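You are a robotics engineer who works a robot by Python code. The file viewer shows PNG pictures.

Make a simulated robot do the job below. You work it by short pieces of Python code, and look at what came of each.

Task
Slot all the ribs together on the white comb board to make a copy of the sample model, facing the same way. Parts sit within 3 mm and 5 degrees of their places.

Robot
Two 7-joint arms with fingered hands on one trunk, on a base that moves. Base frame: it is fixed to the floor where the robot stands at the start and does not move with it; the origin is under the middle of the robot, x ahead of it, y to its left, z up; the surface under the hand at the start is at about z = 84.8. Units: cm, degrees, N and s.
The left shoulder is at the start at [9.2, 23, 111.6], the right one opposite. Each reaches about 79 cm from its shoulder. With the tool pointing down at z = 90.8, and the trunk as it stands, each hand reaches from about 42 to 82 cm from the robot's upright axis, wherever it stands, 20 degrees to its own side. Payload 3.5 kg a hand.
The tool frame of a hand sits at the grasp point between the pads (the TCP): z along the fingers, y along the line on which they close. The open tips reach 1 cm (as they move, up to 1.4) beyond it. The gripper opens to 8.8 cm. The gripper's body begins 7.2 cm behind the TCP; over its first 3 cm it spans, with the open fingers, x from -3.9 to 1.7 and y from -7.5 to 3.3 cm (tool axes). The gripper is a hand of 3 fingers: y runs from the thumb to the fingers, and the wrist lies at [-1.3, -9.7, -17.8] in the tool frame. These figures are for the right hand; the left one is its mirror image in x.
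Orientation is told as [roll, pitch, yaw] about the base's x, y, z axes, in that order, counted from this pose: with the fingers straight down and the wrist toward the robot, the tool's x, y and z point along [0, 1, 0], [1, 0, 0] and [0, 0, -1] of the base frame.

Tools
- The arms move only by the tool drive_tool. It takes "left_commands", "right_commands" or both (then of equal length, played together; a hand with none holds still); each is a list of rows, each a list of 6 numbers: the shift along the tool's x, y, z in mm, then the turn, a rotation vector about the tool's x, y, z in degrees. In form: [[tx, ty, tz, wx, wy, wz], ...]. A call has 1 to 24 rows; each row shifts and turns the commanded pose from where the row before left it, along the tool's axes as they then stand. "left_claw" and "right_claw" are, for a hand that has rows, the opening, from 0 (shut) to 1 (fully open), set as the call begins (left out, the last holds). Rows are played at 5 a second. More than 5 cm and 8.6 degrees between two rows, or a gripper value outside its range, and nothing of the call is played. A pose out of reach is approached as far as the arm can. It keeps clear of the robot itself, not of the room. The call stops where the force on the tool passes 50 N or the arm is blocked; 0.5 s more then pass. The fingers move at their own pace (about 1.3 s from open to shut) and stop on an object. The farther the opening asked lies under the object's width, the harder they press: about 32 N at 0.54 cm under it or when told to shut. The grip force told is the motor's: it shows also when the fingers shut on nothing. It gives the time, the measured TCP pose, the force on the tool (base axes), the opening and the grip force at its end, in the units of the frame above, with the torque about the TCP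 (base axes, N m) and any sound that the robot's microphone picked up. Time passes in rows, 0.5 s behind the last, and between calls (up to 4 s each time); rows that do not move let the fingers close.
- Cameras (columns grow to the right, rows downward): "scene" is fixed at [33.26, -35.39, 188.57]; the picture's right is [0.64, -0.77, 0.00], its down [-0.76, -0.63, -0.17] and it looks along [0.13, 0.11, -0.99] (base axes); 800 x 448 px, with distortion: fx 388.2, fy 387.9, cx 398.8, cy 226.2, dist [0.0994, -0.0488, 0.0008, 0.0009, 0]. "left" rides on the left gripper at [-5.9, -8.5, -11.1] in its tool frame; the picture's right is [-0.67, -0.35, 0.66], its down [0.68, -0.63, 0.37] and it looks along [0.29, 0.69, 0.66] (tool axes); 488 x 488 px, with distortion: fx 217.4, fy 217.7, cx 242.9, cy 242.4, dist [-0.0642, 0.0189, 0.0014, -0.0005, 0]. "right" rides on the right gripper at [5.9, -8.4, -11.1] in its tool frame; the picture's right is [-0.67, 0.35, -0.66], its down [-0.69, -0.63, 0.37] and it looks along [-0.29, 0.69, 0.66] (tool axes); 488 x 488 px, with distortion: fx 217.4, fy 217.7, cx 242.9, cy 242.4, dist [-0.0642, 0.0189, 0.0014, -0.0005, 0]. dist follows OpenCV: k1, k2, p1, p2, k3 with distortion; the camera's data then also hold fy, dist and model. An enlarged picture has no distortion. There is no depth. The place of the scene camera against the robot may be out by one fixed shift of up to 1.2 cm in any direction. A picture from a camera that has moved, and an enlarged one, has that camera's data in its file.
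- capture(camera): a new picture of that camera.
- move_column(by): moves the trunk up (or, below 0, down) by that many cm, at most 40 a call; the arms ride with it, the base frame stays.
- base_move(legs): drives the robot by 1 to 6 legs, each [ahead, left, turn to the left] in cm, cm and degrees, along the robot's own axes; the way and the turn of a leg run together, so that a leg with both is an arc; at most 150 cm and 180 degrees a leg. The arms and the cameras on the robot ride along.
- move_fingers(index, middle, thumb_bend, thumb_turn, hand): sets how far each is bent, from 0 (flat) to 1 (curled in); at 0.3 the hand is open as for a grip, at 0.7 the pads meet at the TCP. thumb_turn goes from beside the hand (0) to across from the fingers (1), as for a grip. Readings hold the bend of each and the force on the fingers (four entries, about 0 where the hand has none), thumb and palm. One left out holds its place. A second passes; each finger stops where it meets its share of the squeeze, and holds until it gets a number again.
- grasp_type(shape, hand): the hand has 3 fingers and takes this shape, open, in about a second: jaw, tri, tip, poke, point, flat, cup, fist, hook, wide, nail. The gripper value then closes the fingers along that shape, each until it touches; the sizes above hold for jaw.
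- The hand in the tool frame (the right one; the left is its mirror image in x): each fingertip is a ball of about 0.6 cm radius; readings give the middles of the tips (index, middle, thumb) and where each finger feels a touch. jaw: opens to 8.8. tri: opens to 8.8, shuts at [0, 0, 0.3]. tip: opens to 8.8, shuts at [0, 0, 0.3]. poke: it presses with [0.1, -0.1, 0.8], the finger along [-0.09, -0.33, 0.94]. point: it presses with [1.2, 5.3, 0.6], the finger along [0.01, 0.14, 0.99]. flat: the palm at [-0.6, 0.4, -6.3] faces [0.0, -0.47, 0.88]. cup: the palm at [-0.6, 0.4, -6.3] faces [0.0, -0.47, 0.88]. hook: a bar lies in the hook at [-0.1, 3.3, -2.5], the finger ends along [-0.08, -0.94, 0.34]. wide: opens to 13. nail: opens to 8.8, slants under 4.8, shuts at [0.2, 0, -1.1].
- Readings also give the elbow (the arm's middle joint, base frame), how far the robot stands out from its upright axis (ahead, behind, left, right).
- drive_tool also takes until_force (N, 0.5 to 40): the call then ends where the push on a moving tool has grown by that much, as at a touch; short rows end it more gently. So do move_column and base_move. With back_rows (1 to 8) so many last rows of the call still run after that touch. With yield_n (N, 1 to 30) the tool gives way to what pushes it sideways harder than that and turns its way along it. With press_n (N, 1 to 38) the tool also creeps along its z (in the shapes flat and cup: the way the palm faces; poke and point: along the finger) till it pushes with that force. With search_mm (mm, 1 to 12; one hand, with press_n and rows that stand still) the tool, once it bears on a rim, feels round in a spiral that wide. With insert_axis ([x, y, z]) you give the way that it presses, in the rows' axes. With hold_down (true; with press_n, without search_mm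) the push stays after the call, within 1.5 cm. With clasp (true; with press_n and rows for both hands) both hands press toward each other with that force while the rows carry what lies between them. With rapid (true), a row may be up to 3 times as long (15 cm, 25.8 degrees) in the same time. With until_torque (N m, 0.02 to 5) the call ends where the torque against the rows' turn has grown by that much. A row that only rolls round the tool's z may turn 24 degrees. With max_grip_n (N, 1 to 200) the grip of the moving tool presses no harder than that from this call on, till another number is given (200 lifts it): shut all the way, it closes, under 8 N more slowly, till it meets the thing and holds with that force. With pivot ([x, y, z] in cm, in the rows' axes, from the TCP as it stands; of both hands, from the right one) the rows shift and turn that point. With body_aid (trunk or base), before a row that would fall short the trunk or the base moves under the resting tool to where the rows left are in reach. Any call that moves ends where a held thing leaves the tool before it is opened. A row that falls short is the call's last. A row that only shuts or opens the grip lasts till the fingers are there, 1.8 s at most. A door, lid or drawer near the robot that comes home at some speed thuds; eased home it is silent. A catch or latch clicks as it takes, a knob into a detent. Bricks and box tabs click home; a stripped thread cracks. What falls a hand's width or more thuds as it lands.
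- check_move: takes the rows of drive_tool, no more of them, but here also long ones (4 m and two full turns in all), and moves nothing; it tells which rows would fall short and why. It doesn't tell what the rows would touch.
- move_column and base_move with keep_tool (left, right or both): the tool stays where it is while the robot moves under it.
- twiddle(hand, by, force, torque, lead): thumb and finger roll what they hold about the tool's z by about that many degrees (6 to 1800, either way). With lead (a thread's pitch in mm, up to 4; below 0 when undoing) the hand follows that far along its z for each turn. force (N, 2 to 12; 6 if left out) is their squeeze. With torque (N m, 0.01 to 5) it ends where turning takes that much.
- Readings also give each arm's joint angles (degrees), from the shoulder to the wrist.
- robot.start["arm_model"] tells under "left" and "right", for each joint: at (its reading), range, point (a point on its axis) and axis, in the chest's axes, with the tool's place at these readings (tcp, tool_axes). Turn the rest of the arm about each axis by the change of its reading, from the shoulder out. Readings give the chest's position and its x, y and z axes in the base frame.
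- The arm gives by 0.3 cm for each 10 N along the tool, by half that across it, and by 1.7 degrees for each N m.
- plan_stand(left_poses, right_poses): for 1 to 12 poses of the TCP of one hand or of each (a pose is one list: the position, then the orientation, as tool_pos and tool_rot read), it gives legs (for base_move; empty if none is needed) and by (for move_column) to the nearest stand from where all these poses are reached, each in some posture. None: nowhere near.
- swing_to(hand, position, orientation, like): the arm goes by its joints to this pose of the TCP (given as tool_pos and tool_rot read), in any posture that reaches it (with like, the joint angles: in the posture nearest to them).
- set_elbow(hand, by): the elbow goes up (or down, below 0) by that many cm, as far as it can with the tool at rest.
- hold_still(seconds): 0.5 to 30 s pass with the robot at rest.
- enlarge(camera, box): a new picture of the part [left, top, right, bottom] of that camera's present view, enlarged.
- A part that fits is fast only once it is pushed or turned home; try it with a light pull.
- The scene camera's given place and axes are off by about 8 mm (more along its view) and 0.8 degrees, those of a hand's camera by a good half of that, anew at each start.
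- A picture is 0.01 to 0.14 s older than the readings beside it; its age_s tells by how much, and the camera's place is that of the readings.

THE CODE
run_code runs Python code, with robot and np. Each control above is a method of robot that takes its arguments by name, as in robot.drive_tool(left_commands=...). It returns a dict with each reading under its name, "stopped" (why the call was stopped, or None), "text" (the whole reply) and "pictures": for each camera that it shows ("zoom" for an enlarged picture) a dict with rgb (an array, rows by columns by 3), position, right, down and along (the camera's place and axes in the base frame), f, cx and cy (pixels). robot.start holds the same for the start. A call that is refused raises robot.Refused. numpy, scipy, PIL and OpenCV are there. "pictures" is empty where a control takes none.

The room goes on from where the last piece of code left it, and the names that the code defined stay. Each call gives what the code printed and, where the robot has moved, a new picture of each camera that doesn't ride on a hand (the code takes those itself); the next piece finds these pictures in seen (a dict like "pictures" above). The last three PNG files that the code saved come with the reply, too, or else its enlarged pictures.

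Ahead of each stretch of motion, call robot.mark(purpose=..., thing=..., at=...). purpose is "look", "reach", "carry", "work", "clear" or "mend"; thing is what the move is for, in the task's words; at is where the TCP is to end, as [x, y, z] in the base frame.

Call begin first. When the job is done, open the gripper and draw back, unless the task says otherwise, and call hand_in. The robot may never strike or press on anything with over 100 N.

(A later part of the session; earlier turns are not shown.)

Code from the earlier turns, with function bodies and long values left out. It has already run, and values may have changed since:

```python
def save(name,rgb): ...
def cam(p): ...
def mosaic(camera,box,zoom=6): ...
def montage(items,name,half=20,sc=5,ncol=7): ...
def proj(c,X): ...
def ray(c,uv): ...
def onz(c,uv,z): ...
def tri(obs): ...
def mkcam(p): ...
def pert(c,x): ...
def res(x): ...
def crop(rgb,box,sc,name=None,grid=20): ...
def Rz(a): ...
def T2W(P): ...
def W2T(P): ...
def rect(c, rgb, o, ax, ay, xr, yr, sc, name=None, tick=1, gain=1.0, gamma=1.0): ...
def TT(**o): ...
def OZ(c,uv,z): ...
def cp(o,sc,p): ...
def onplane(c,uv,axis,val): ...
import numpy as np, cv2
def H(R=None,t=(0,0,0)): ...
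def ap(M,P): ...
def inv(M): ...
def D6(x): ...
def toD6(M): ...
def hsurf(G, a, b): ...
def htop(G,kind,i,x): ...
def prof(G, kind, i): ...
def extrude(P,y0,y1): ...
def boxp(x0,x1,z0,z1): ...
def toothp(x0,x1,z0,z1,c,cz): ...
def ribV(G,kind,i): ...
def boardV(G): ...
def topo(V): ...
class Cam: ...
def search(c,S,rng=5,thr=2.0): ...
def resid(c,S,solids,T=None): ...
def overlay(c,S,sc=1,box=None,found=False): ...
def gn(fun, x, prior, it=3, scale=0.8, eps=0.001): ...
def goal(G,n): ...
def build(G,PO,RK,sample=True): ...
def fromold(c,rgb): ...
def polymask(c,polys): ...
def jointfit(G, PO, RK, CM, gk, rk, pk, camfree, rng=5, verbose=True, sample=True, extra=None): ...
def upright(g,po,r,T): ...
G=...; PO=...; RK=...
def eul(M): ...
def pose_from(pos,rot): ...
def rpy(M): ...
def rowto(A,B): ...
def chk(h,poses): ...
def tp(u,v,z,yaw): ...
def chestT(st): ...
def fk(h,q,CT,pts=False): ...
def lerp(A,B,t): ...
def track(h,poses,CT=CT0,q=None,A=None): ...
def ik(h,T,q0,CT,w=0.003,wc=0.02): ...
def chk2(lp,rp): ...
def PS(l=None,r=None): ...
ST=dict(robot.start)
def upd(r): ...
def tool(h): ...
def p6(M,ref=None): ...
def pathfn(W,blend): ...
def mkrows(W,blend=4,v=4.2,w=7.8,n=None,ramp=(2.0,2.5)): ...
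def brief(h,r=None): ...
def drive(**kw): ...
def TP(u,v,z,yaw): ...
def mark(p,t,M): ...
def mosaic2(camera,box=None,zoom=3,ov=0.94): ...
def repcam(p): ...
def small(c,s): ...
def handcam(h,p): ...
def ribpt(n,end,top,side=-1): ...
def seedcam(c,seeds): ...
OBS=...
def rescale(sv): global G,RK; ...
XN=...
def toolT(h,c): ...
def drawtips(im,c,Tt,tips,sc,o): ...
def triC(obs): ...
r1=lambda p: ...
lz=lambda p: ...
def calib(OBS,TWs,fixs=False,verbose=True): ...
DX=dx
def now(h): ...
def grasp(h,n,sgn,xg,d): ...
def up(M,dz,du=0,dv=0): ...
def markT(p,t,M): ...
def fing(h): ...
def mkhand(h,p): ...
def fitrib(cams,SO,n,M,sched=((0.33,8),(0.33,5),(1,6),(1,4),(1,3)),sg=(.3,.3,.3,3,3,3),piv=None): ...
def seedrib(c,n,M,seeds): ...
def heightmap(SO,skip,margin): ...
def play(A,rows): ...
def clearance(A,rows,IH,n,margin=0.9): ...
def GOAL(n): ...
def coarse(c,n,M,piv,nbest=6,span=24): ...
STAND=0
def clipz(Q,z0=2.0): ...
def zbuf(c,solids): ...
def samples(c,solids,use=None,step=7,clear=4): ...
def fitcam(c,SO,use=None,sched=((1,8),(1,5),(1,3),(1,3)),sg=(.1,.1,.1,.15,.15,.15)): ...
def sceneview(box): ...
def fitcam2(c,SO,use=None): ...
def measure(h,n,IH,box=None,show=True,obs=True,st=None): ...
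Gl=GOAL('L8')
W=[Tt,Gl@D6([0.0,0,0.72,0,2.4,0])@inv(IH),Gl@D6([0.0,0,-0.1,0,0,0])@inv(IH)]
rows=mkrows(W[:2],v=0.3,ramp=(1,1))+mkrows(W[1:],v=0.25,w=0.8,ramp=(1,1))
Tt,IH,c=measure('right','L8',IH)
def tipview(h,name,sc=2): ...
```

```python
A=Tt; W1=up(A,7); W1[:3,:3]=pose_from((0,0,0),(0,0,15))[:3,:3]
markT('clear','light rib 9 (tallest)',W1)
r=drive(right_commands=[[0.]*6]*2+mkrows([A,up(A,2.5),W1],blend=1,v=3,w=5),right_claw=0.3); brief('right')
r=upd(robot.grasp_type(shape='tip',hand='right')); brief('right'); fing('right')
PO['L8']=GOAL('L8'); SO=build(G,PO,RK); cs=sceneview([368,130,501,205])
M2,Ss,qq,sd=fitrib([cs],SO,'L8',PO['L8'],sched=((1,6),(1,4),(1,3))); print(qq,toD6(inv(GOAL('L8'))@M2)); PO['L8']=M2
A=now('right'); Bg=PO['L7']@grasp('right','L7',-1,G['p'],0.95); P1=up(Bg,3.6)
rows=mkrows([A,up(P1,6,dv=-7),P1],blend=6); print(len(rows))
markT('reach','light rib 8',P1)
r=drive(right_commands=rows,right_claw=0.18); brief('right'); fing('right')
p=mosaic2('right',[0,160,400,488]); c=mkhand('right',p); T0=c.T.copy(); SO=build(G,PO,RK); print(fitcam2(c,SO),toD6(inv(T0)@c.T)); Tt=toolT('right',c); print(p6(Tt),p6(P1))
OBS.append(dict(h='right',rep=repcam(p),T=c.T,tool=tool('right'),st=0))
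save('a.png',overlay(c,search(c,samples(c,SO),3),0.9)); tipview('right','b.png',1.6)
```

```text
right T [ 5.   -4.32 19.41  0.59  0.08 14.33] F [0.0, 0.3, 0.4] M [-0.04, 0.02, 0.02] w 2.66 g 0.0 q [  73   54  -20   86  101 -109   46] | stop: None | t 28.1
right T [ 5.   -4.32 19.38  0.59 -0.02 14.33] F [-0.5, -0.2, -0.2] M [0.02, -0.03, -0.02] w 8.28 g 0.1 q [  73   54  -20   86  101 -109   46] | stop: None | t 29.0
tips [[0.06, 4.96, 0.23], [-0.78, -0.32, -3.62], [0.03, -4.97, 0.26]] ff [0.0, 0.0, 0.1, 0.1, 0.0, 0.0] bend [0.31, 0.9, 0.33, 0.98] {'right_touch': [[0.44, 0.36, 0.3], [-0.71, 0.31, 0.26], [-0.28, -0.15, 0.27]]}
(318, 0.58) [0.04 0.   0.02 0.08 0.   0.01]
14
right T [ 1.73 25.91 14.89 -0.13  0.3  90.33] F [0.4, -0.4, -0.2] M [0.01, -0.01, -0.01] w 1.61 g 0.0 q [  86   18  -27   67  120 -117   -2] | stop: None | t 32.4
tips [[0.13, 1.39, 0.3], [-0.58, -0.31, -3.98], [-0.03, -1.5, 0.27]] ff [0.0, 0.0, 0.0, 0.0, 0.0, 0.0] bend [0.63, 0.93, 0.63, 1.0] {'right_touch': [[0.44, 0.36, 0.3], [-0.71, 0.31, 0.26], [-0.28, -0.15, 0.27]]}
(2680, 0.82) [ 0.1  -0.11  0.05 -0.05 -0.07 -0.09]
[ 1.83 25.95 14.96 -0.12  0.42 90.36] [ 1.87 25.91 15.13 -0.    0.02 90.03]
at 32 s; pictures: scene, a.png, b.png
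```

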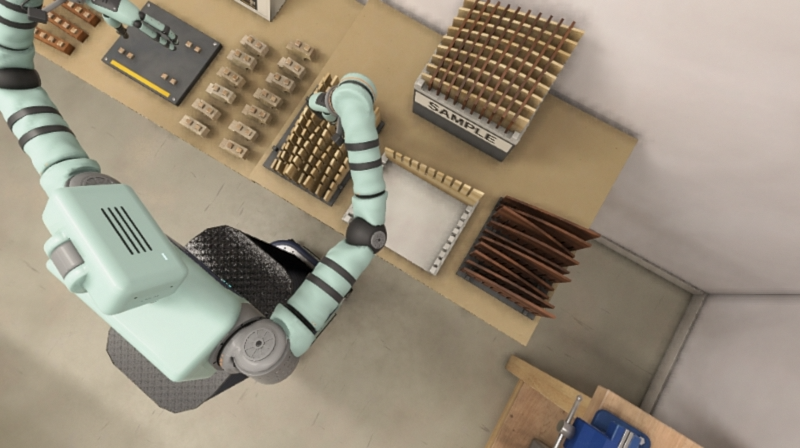

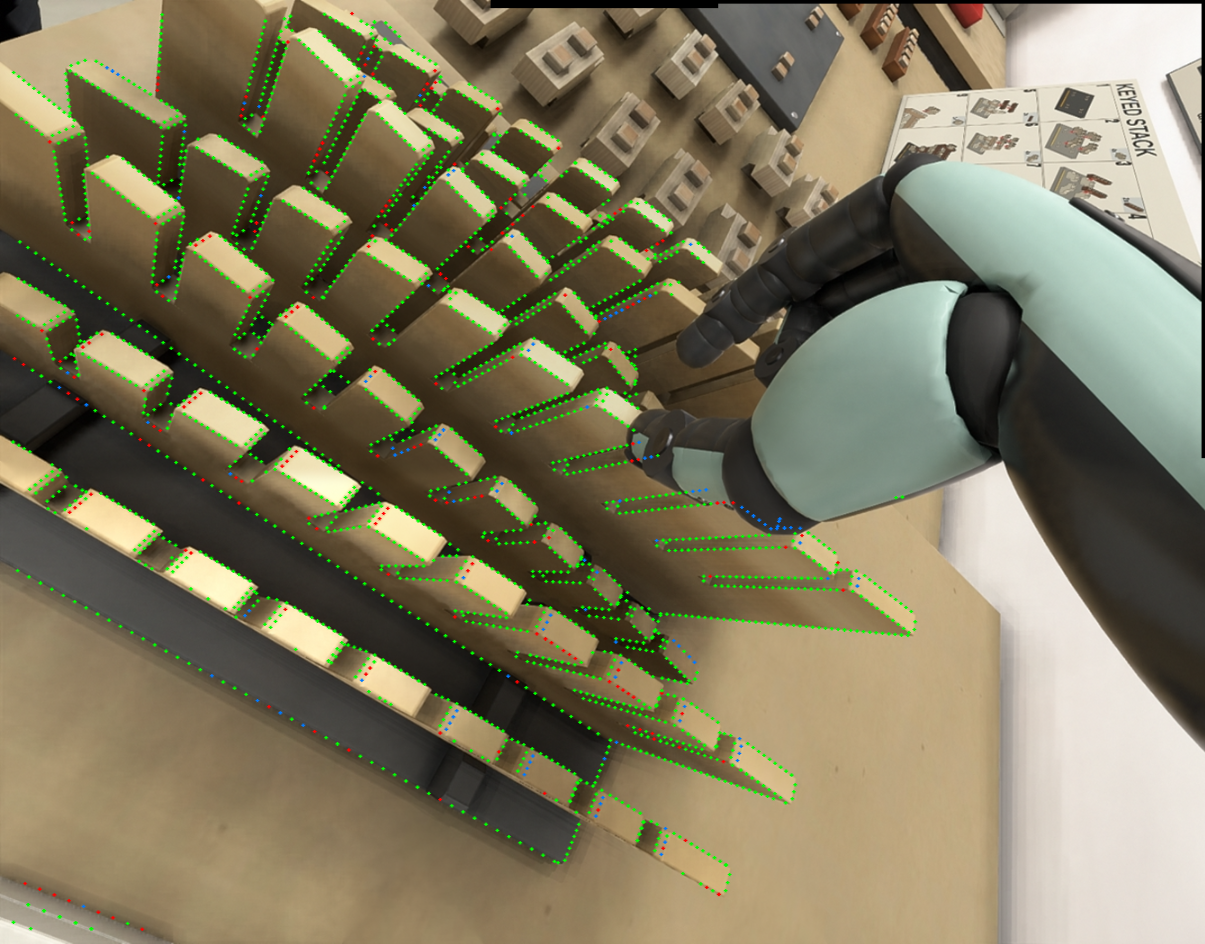

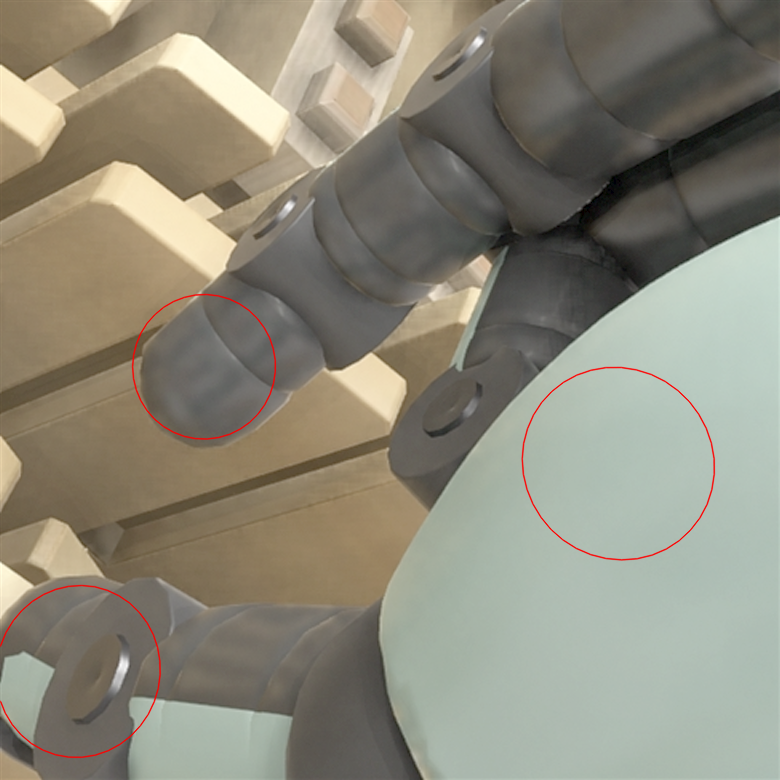

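```python
def grasp(h,n,sgn,xg,d,m=None):
    if m is None: m=0.1 if h=='right' else -0.1
    R=np.array([[sgn,0,0],[0,-sgn,0],[0,0,-1]],float).T
    P=np.array([xg,0,htop(G,n[0],int(n[1:]),xg)-d])
    return H(R,P-R@np.array([m,-0.12,0.2]))
def short(r):
    if r['stopped']: print('STOP:',r['stopped'])
Bg=PO['L7']@grasp('right','L7',-1,2.25,0.9); print(p6(Bg))
markT('reach','light rib 8',Bg)
r=drive(right_commands=mkrows([Tt,up(Bg,2.2),Bg],blend=1,v=1.0),until_force=4); brief('right')
if not r['stopped']:
    r=drive(right_commands=[[0.]*6]*2,right_claw=0,max_grip_n=10); brief('right'); fing('right')
    Tt,IH,c=measure('right','L7',inv(Bg)@PO['L7'],box=[0,160,400,488]); print(p6(Tt),eul(IH),eul(PO['L7']))
    print('tips in rib frame',ap(inv(IH),ST['right_fingertips']),'touch',ap(inv(IH),ST['right_touch']))
    tipview('right','b.png',1.6)
```

```text
[ 2.02 25.96 11.43 -0.    0.02 90.03]
right T [ 1.82 25.98 11.33  0.17 -0.1  90.13] F [-0.4, 0.0, 0.4] M [0.01, -0.04, -0.02] w 1.61 g 0.0 q [  82   16  -26   68  115 -116   -5] | stop: None | t 34.4
right T [ 1.8  25.99 11.31  0.17 -0.1  90.13] F [-0.2, -0.6, 0.9] M [0.01, -0.03, -0.03] w 0.41 g 10.2 q [  82   16  -26   68  115 -116   -5] | stop: None | t 35.9
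tips [[0.05, 0.59, 0.27], [-0.68, -0.26, -4.44], [-0.01, -0.65, 0.33]] ff [8.9, 0.1, 0.1, 0.1, 8.8, 0.0] bend [0.7, 0.97, 0.68, 1.0] {'right_touch': [[0.08, 0.33, 0.35], None, [-0.02, -0.27, 0.26]]}
cam (2288, 0.78) [ 0.04 -0.09  0.09 -0.01 -0.05  0.03] rib (886, 0.78) slip [ 0.06  0.01  0.09 -0.83 -0.3  -0.18]
rib vs goal [-27.92  -3.19  -0.3   -0.56  -0.7   90.1 ]
[ 1.95 26.07 11.37  0.21 -0.02 90.29] [   2.24   -0.26   10.67  179.17    0.3  -179.82] [-0.32 25.81  0.71 -0.81 -0.09  0.11]
Traceback (most recent call last):
  File "code44", line 15, in <module>
    print('tips in rib frame',ap(inv(IH),ST['right_fingertips']),'touch',ap(inv(IH),ST['right_touch']))
                                                                         ~~^^^^^^^^^^^^^^^^^^^^^^^^^^^
ValueError: setting an array element with a sequence. The requested array has an inhomogeneous shape after 1 dimensions. The detected shape was (3,) + inhomogeneous part.
at 36 s; pictures: scene, a.png
```

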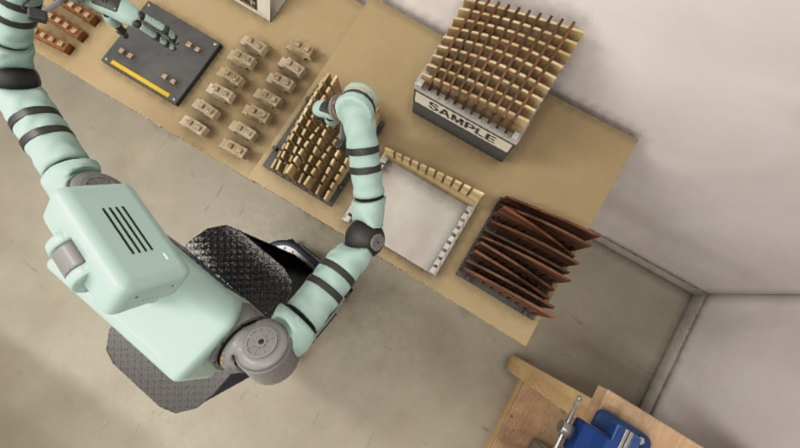

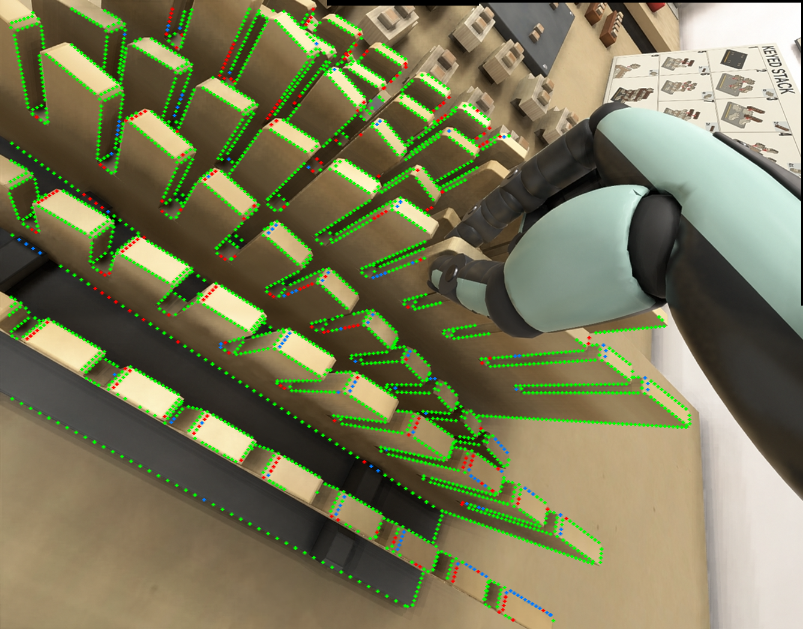

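```python
A=Tt; B=up(A,13.0)
markT('carry','light rib 8',B)
r=drive(right_commands=mkrows([A,B],v=3.0,ramp=(4,3))); brief('right'); fing('right')
Tt,IH,c=measure('right','L7',IH); print(p6(Tt),eul(IH),eul(PO['L7']))
```

```text
right T [ 1.67 25.77 24.3   0.07 -0.1  90.03] F [-0.8, 0.4, -0.1] M [0.0, 0.01, 0.03] w 0.4 g 9.9 q [  99   20  -27   59  130 -123    4] | stop: None | t 38.4
tips [[0.08, 0.72, 0.3], [-0.75, -0.19, -4.99], [-0.01, -0.65, 0.33]] ff [8.9, 0.0, 0.0, 0.1, 9.0, 0.1] bend [0.69, 1.0, 0.68, 1.0] {'right_touch': [[0.13, 0.36, 0.26], None, [0.03, -0.3, 0.25]]}
cam (1265, 0.78) [ 0.04  0.06  0.14  0.04 -0.06  0.01] rib (929, 0.87) slip [-0.01  0.02 -0.01 -1.69 -2.38  1.89]
rib vs goal [-27.43  -2.71  12.49   0.12  -3.95  91.7 ]
[ 1.96 25.92 24.24  0.08 -0.1  90.01] [  1.79  -0.63  10.75 177.43   2.62 178.22] [ 0.15 25.32 13.49 -2.47 -2.54  1.78]
at 38 s; pictures: scene, a.png
```

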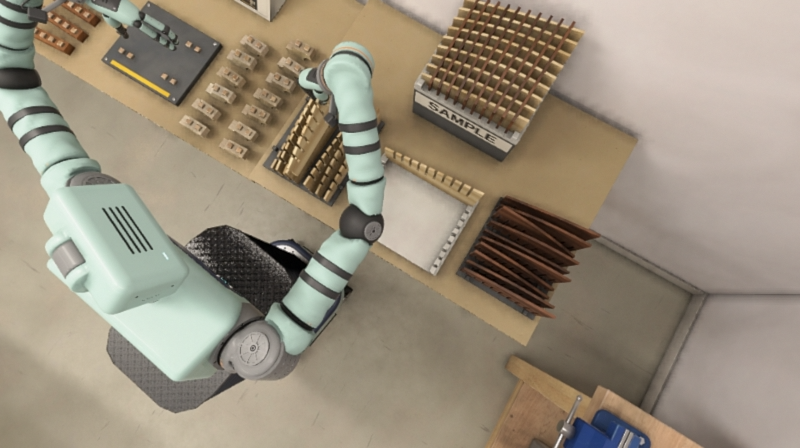

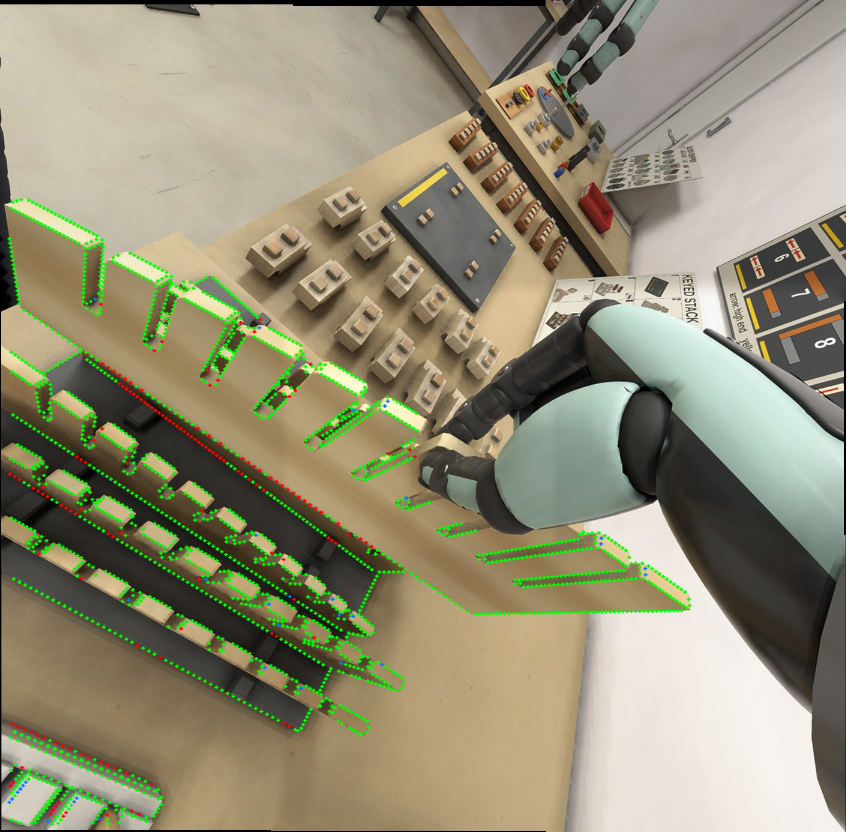

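```python
def slant(n,th,x,z):
    L=G['Ll']; return GOAL(n)@H(None,(-L+x,0,z))@D6([0,0,0,0,-th,0])@H(None,(L,0,0))
n='L7'; A=Tt; Gp=slant(n,3,0.25,3.2)@inv(IH)
W1=up(Gp,A[2,3]-Gp[2,3]+1.5,du=-0.7)
rows=mkrows([A,W1,Gp],blend=[(5,7)],v=3.6,w=6.5,ramp=(3,3)); print(len(rows),clearance(A,rows,IH,n))
print(robot.check_move(right_commands=rows)['text'])
```

```text
19 [12.21 12.23  3.16  3.23  3.34  3.43  3.52  3.62  5.05  4.43  3.84  2.77  1.82  1.37  0.84 10.18  7.14  4.06  2.14  1.38]
every row is in reach
right fingertips at the last pose, as now bent (base frame): [[61.4, -25.1, 99.9], [60.4, -26.0, 105.1], [60.0, -25.3, 99.9]]
at 38 s; pictures: scene
```

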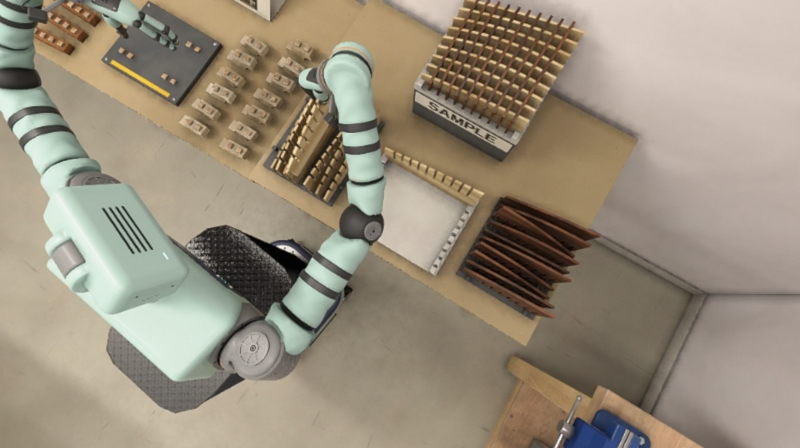

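```python
def turned(M,dyaw): o=M.copy(); o[:3,:3]=Rz(dyaw)@M[:3,:3]; return o
W1=turned(up(Gp,A[2,3]-Gp[2,3]+2.0,du=-2.5,dv=4),3)
rows=mkrows([A,W1,up(Gp,2.5,du=-0.6),Gp],blend=[(4,5),(2,1.2)],v=3.6,w=6.5,ramp=(3,3)); cl=clearance(A,rows,IH,n,1.1); print(len(rows),cl)
if cl[:-1].min()>1.5:
    markT('carry','light rib 8',Gp)
    r=drive(right_commands=rows); brief('right'); fing('right')
    Tt,IH,c=measure('right',n,IH); print(p6(Tt),eul(IH),toD6(inv(slant(n,3,0.25,3.2))@PO[n]))
```

```text
20 [ 3.09  3.12  3.19  3.29  3.43  3.56  3.68  3.81  3.94  4.1   4.23  3.66  2.79  2.38  7.08 11.46  9.52  6.57  3.89  2.1   1.38]
right T [ 2.76 -4.21 15.77 -0.6  -2.53 -1.67] F [0.1, 0.9, 0.1] M [-0.02, 0.02, 0.02] w 0.48 g 9.8 q [  68   61  -27  101   90 -104   68] | stop: None | t 43.6
tips [[0.06, 0.6, 0.31], [-0.75, -0.19, -4.99], [0.31, -0.62, 0.18]] ff [8.8, 0.0, 0.0, 0.0, 8.8, 0.1] bend [0.7, 1.0, 0.68, 1.0] {'right_touch': [[0.13, 0.3, 0.3], None, [0.12, -0.33, 0.22]]}
cam (1682, 0.92) [ 0.01 -0.11  0.09  0.07 -0.1   0.01] rib (938, 0.93) slip [-0.06 -0.02 -0.01 -1.05 -0.73 -4.57]
rib vs goal [ 0.52 -0.05  3.98 -1.03 -4.02 -4.67]
[ 2.95 -4.24 15.8  -0.6  -2.48 -1.71] [   1.72   -0.66   10.78  176.62    3.59 -177.25] [ 0.29 -0.05  0.05 -1.15 -1.03 -4.64]
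at 44 s; pictures: scene, a.png
```

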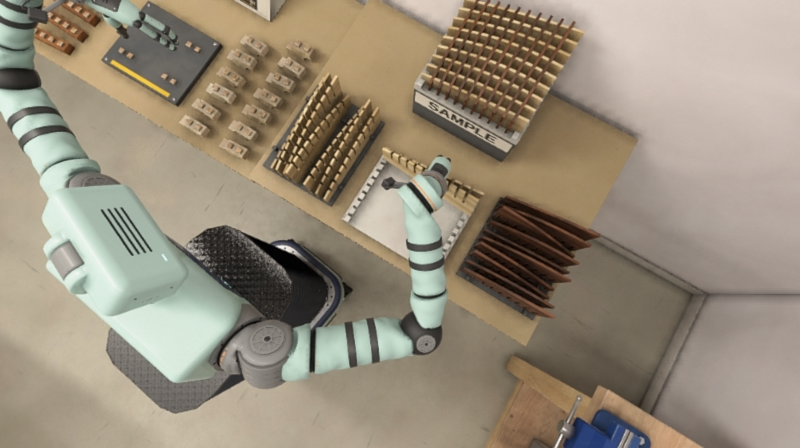

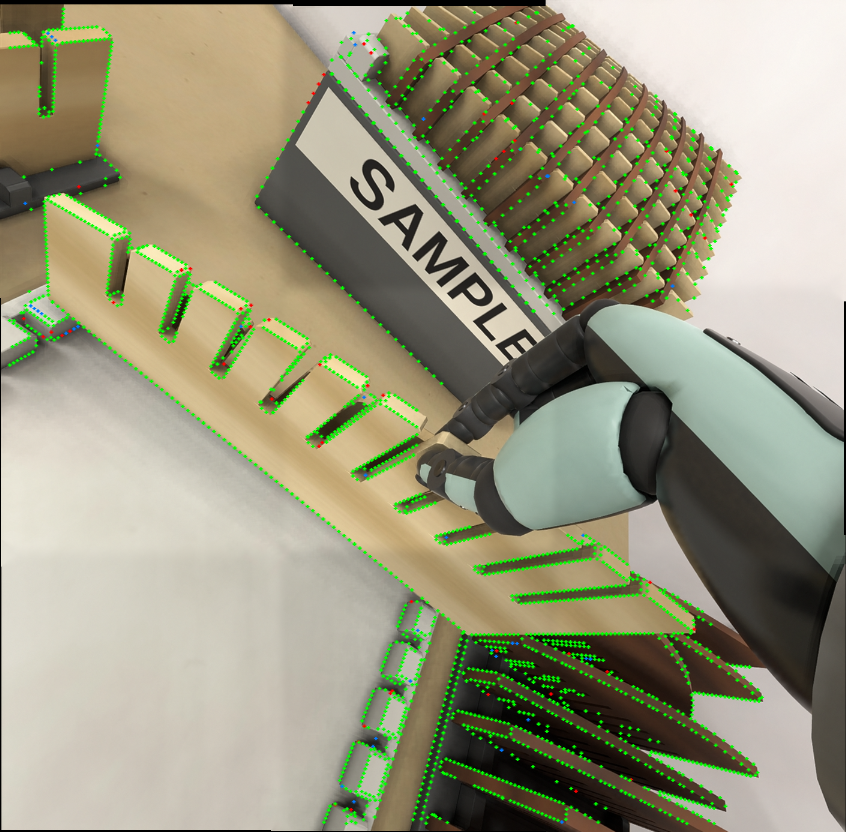

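```python
Gp=slant(n,3,0.25,2.15)@inv(IH)
markT('carry','light rib 8',Gp)
r=drive(right_commands=mkrows([Tt,Gp],v=0.5,w=1.6)); brief('right'); fing('right')
Tt,IH,c=measure('right',n,IH,show=False); print(p6(Tt),eul(IH),toD6(inv(slant(n,3,0.25,2.15))@PO[n]))
def corners(n):
    L=G['Ll'] if n[0]=='L' else G['Ld']; E=inv(GOAL(n))@PO[n]; P=np.array([(-L,0,0),(L,0,0)]); d=ap(E,P)-P
    print('low corner',d[0],'tall corner',d[1],'tilt %.2f'%toD6(E)[3]); return d
corners(n)
```

```text
right T [ 2.74 -3.98 14.56  0.7  -3.53  2.83] F [-0.3, -1.1, -1.0] M [-0.02, -0.03, -0.05] w 0.39 g 9.6 q [ 64  60 -25 101  90 -99  61] | stop: None | t 45.0
tips [[0.06, 0.6, 0.31], [-0.75, -0.19, -4.99], [0.07, -0.74, 0.15]] ff [8.5, 0.1, 0.0, 0.0, 8.5, 0.1] bend [0.7, 1.0, 0.69, 1.0] {'right_touch': [[0.09, 0.33, 0.29], None, [0.11, -0.25, 0.21]]}
cam (1964, 0.88) [ 0.08  0.01  0.06 -0.13 -0.   -0.05] rib (924, 0.91) slip [ 0.01 -0.   -0.02  0.45 -0.54  0.77]
rib vs goal [ 0.15 -0.02  2.83  0.49 -3.36  0.74]
[ 2.9  -3.98 14.65  0.6  -3.47  2.88] [   1.6    -0.62   10.81  177.02    4.09 -178.05] [-0.08 -0.02 -0.04  0.51 -0.36  0.72]
low corner [ 0.18 -0.19  2.02] tall corner [0.13 0.15 3.63] tilt 0.49
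at 45 s; pictures: scene, 269_zoom.png, 270_zoom.png, 271_zoom.png
```

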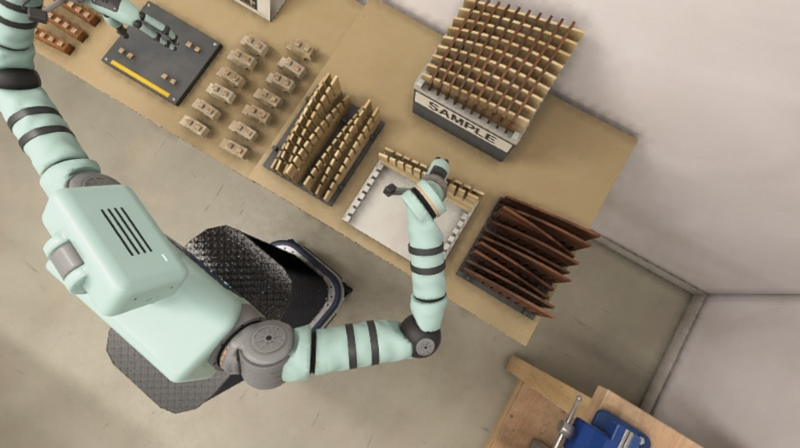

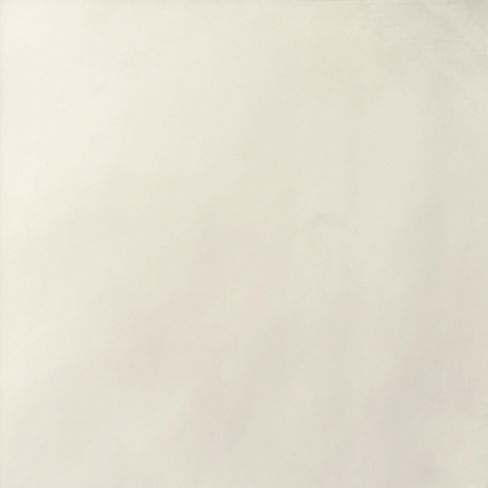

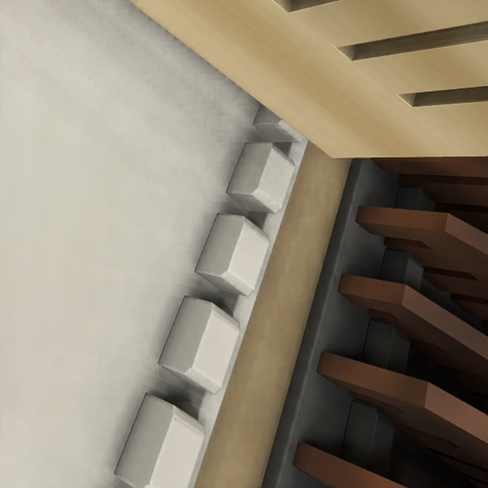

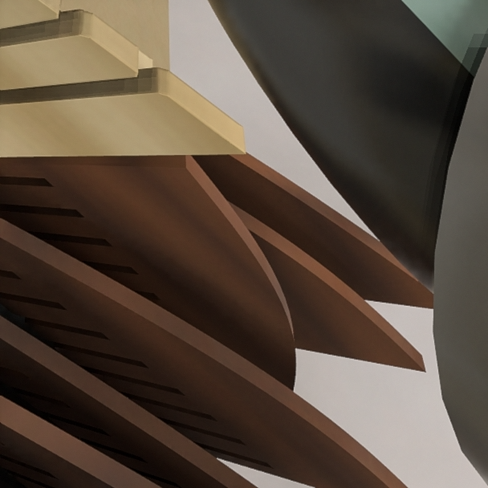

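```python
def seatrows(n,Tt,IH,zend=-0.05):
    K=[slant(n,3,0.25,1.95),slant(n,3,0.2,0.7),slant(n,3,-0.12,0.05),slant(n,1.8,-0.12,0),slant(n,0,0,zend)]
    W=[Tt]+[k_@inv(IH) for k_ in K]
    return [rowto(W[0],W[1])]+mkrows(W[1:],blend=0.1,v=0.33,w=0.9,ramp=(1,1)),W[-1]
rows,E=seatrows(n,Tt,IH); print(len(rows))
markT('carry','light rib 8',E)
r=drive(right_commands=rows,until_force=4); brief('right'); fing('right')
Tt,IH,c=measure('right',n,IH); corners(n)
```

```text
12
right T [ 2.95 -4.41 11.58  4.3  -3.33  2.13] F [0.3, -1.4, 0.1] M [0.0, -0.02, -0.01] w 0.39 g 10.0 q [ 59  60 -23 100  87 -93  58] | stop: None | t 47.7
tips [[0.06, 0.6, 0.31], [-0.75, -0.19, -4.99], [0.07, -0.74, 0.15]] ff [8.7, 0.0, 0.1, 0.1, 8.9, 0.1] bend [0.7, 1.0, 0.69, 1.0] {'right_touch': [[0.05, 0.31, 0.35], None, [0.03, -0.27, 0.23]]}
cam (2059, 0.88) [ 0.   -0.11 -0.03 -0.12  0.15 -0.17] rib (929, 0.92) slip [ 0.04  0.01  0.02 -0.57  0.01 -0.21]
rib vs goal [-0.03  0.02  0.05 -0.38 -0.01  0.03]
low corner [-0.03  0.01  0.05] tall corner [-0.03  0.02  0.05] tilt -0.38
at 48 s; pictures: scene, a.png
```

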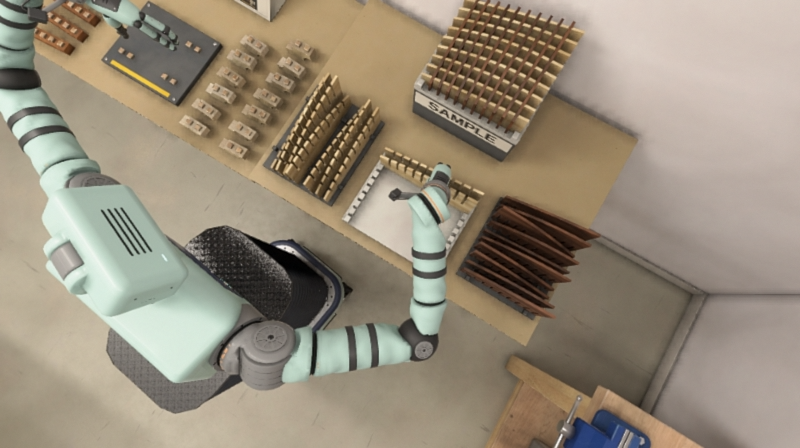

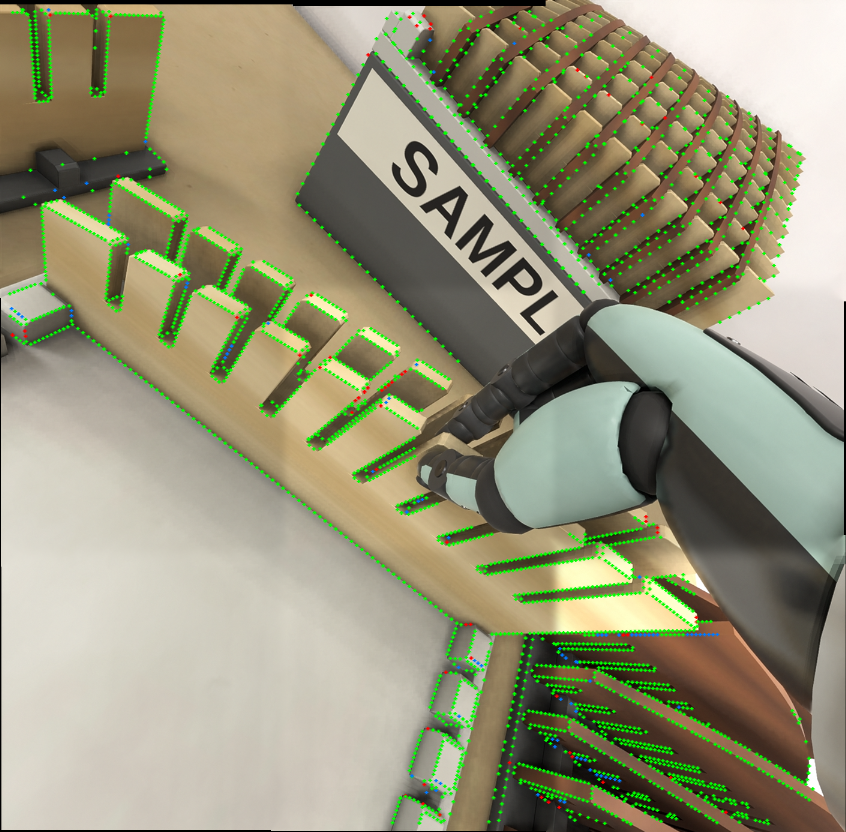

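```python
XG=2.2
def lookpre(h,show=True):
    p=mosaic2(h,[0,160,400,488] if h=='right' else [88,160,488,488]); c=mkhand(h,p); T0=c.T.copy(); SO=build(G,PO,RK); q=fitcam2(c,SO); Tt=toolT(h,c)
    print('cam',q,toD6(inv(T0)@c.T),'tool',p6(Tt))
    if q[1]>0.7: OBS.append(dict(h=h,rep=repcam(p),T=c.T,tool=tool(h),st=STAND))
    if show: save('a.png',overlay(c,search(c,samples(c,SO),3),0.6))
    return Tt,c,q
def name(n): return ('light rib %d' if n[0]=='L' else 'dark rib %d')%(int(n[1:])+1)
def release_to(h,n_old,A,n,Bg,claw=0.115,zc=17.0):
    markT('clear',name(n_old),up(A,2.6))
    P1=up(Bg,2.6); zz=max(zc,P1[2,3]+2)
    a=up(A,zz-A[2,3]); b=up(P1,zz-P1[2,3])
    rows=mkrows([A,a,b,P1],blend=[(max(1,zz-A[2,3]-2.2),7),(7,max(1,zz-P1[2,3]-0.5))],v=4.2,w=7.8,ramp=(2,2.5))
    r=drive(**{h+'_commands':[[0.]*6]*1,h+'_claw':claw}); print('open',ST[h+'_width'],ST[h+'_finger forces'])
    markT('reach',name(n),P1)
    r=drive(**{h+'_commands':rows}); brief(h)
def pinch(h,n,Tt,Bg,force=10):
    markT('reach',name(n),Bg)
    r=drive(**{h+'_commands':mkrows([Tt,up(Bg,1.9),Bg],blend=0.5,v=0.7,ramp=(1,1.5))},until_force=3); brief(h)
    if r['stopped']: return False
    r=drive(**{h+'_commands':[[0.]*6]*1,h+'_claw':0},max_grip_n=force); brief(h); fing(h); return True
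PO['L7']=GOAL('L7')
n='L6'; Bg=PO[n]@grasp('right',n,-1,XG,0.85)
release_to('right','L7',Tt,n,Bg)
Tt,c,q=lookpre('right'); print(p6(Bg))
```

```text
open 1.02 [0.0, 0.0, 0.0, 0.1, 0.0, 0.0]
right T [ 1.9  30.76 13.91  0.27  0.   89.93] F [0.3, 0.4, 0.0] M [-0.01, 0.01, 0.02] w 1.06 g 0.1 q [  89   14  -33   62  117 -108   -5] | stop: None | t 52.4
cam (2332, 0.78) [-0.05  0.09  0.15  0.01  0.04  0.04] tool [ 1.93 30.78 13.95  0.22 -0.06 89.94]
[ 1.97 30.74 11.28 -0.   -0.14 90.07]
at 52 s; pictures: scene, a.png
```

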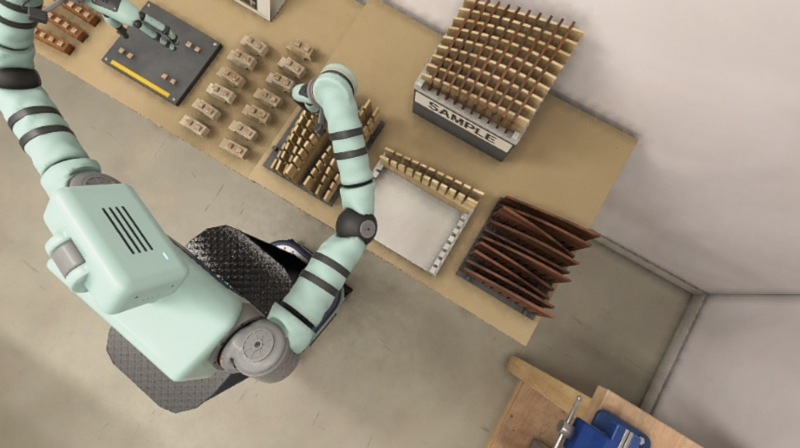

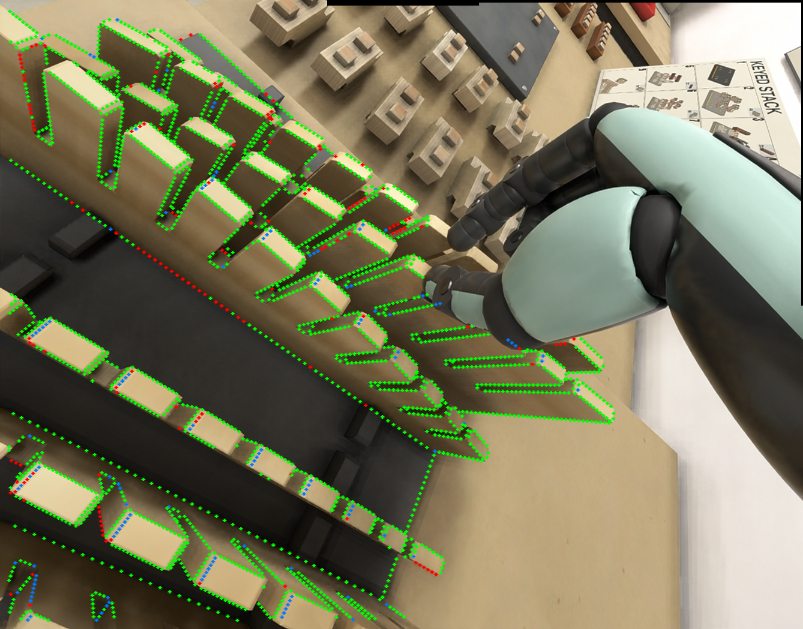

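```python
SLIP={'right':D6([0,0,0,0,0,0])}
g7=grasp('right','L7',-1,2.25,0.9); print('slip of last rib',toD6(IH@g7))
def carry_light(h,n,Bg,slip,zhov=5.5,du=-1.0,lift=None,dry=False,dv=4,margin=1.1):
    A=Bg; IH0=inv(Bg)@PO[n]; IH=D6(slip)@IH0
    Gp=up(slant(n,3,0.25,zhov),0,du=du)@inv(IH)
    for lf in ([lift] if lift else np.arange(6,20,0.5)):
        top=up(A,lf+1.5); W1=up(Gp,max(top[2,3]-Gp[2,3],1.0),du=-1.5 if du else 0,dv=dv)
        rows=mkrows([A,top,W1,Gp],blend=[(2.5,4),(4,5)],v=4.4,w=7.2,ramp=(3,3))
        cl=clearance(A,rows,IH,n,margin); Z=np.array([M[2,3] for M in play(A,rows)[::3]]); XY=np.array([np.linalg.norm(M[:2,3]-A[:2,3]) for M in play(A,rows)[::3]])
        k0=np.argmax(XY>0.25)
        if cl[k0:].min()>1.3: break
    print('lift',lf,'rows',len(rows),'clear',cl[k0:])
    if dry or len(rows)>24 or cl[k0:].min()<1.0: return None,rows,IH
    markT('carry',name(n),Gp)
    r=drive(**{h+'_commands':rows}); brief(h); fing(h); return r,rows,IH
sl=toD6(IH@g7)*[1,1,1,1,0.8,0.6]
r,rows,IH=carry_light('right',n,Bg,sl,dry=True)
if pinch('right',n,Tt,Bg):
    r,rows,IH=carry_light('right',n,Bg,sl)
    if r: Tt,IH,c=measure('right',n,IH); corners(n)
```

```text
slip of last rib [-0.05  0.01 -0.08  3.61 -4.02  2.29]
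lift 12.0 rows 20 clear [1.71 1.86 1.86 1.86 1.87 3.79 3.72 3.64 2.74 2.18 1.73 5.95 9.28 6.38 4.45 3.68]
right T [ 2.07 30.74 11.37 -0.13 -0.2  89.73] F [-0.1, -0.8, 0.2] M [-0.01, 0.0, 0.01] w 1.06 g 0.0 q [  86   14  -33   64  114 -106   -8] | stop: None | t 54.6
right T [ 2.1  30.73 11.33 -0.13 -0.2  89.73] F [-1.1, -0.6, 0.0] M [-0.03, 0.0, -0.02] w 0.49 g 9.9 q [  86   14  -33   64  114 -106   -8] | stop: None | t 55.5
tips [[0.09, 0.6, 0.33], [-0.69, -0.32, -4.3], [0.0, -0.77, 0.13]] ff [6.5, 0.0, 0.1, 0.1, 6.5, 0.0] bend [0.7, 0.95, 0.67, 1.0] {'right_touch': [[0.16, 0.21, 0.23], None, [0.04, -0.42, 0.18]]}
lift 12.0 rows 20 clear [1.71 1.86 1.86 1.86 1.87 3.79 3.72 3.64 2.74 2.18 1.73 5.95 9.28 6.38 4.45 3.68]
right T [-0.54 -4.24 17.47  0.4  -3.43  1.33] F [-0.3, -0.3, -1.8] M [-0.02, -0.02, 0.0] w 0.38 g 10.1 q [ 68  70 -29 108  96 -98  68] | stop: None | t 60.6
tips [[0.09, 0.6, 0.33], [-0.73, -0.12, -4.89], [0.11, -0.72, 0.21]] ff [8.3, 0.0, 0.0, 0.0, 8.2, 0.1] bend [0.69, 1.0, 0.68, 1.0] {'right_touch': [[0.08, 0.32, 0.27], None, [0.07, -0.33, 0.21]]}
cam (2160, 0.9) [ 0.07 -0.    0.13 -0.   -0.02  0.03] rib (901, 0.91) slip [-0.19 -0.03 -0.1  -0.15 -0.83  1.39]
rib vs goal [ 0.26 -1.07  5.86 -0.35 -3.58  1.29]
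low corner [ 0.29 -1.39  5.  ] tall corner [ 0.23 -0.76  6.71] tilt -0.35
at 61 s; pictures: scene, a.png
```

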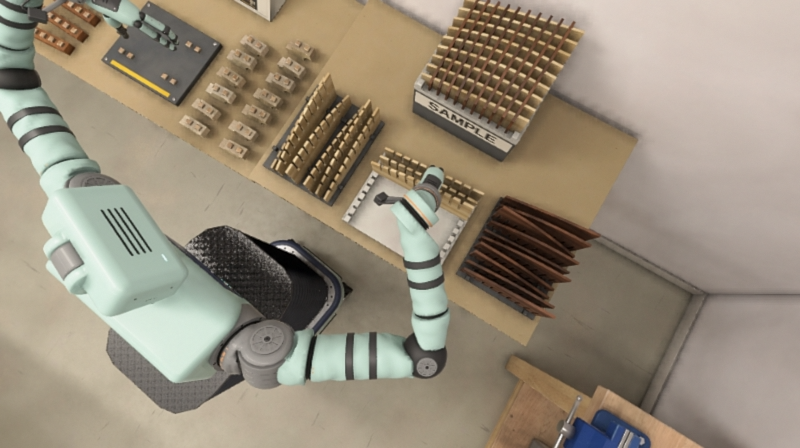

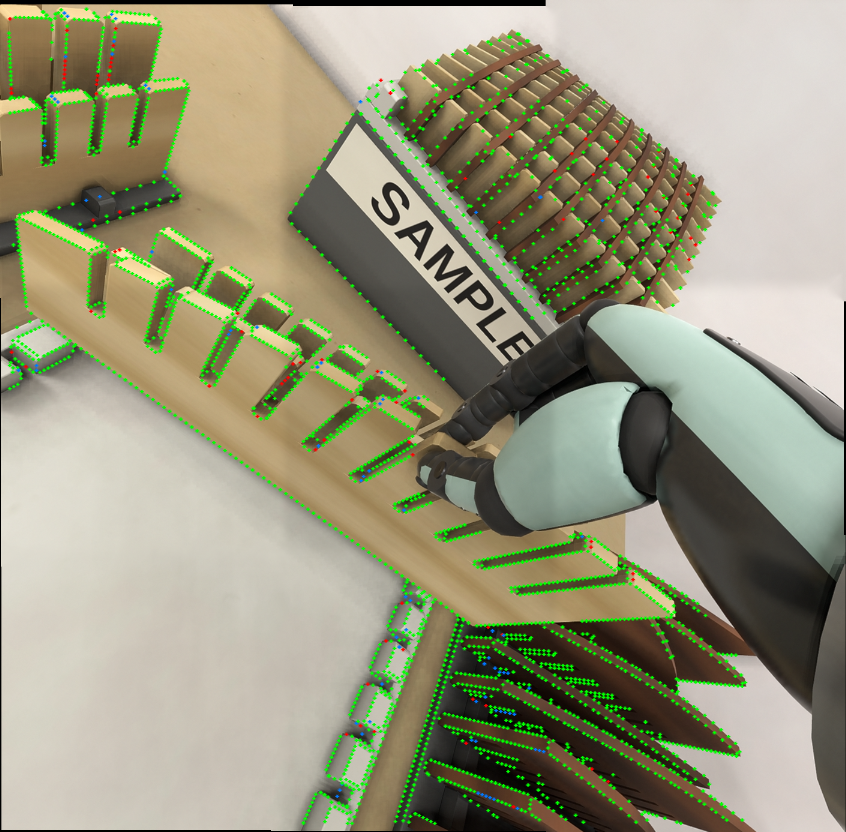

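```python
def place_light(h,n,Tt,IH,zend=-0.05):
    for i in range(3):
        Gp=slant(n,3,0.25,2.2)@inv(IH); markT('carry',name(n),Gp)
        W=[Tt,Gp] if Tt[2,3]-Gp[2,3]<2 else [Tt,up(Gp,(Tt[2,3]-Gp[2,3])*0.55),Gp]
        r=drive(**{h+'_commands':mkrows(W,blend=1,v=1.4 if i==0 else 0.4,w=1.8)}); brief(h)
        Tt,IH,c=measure(h,n,IH); d=corners(n)
        if abs(d[0,1])<0.32 and abs(d[1,1])<0.45: break
    else: return Tt,IH,False
    rows,E=seatrows(n,Tt,IH,zend); markT('carry',name(n),E)
    r=drive(**{h+'_commands':rows},until_force=4); brief(h)
    Tt,IH,c=measure(h,n,IH); d=corners(n)
    return Tt,IH,bool(np.abs(d[:,1]).max()<0.12 and d[:,2].max()<max(zend,0)+0.35)
Tt,IH,ok=place_light('right',n,Tt,IH); print(ok)
```

```text
right T [ 0.57 -4.21 14.71  1.   -4.13 -0.07] F [0.0, 0.6, -0.7] M [0.01, 0.02, 0.03] w 0.37 g 10.3 q [ 64  68 -29 108  90 -94  67] | stop: None | t 62.0
cam (2174, 0.84) [ 0.09 -0.05  0.05  0.11  0.05 -0.03] rib (910, 0.92) slip [ 0.01 -0.01  0.   -0.27 -1.05 -0.13]
rib vs goal [ 0.44  0.07  2.91  0.16 -4.03 -0.09]
low corner [0.47 0.1  1.95] tall corner [0.41 0.05 3.88] tilt 0.16
right T [ 0.56 -4.55 11.69  4.9  -4.03 -0.17] F [-0.1, -0.4, 1.3] M [0.0, 0.05, 0.01] w 0.38 g 10.5 q [ 57  67 -26 107  87 -88  64] | stop: None | t 64.7
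cam (2363, 0.81) [ 0.08 -0.05  0.01 -0.09  0.11 -0.01] rib (914, 0.92) slip [ 0.01  0.    0.02 -0.08  0.26  0.19]
rib vs goal [ 0.02 -0.    0.03 -0.11 -0.03  0.18]
low corner [ 0.02 -0.05  0.02] tall corner [0.02 0.04 0.04] tilt -0.11
True
at 65 s; pictures: scene, a.png
```

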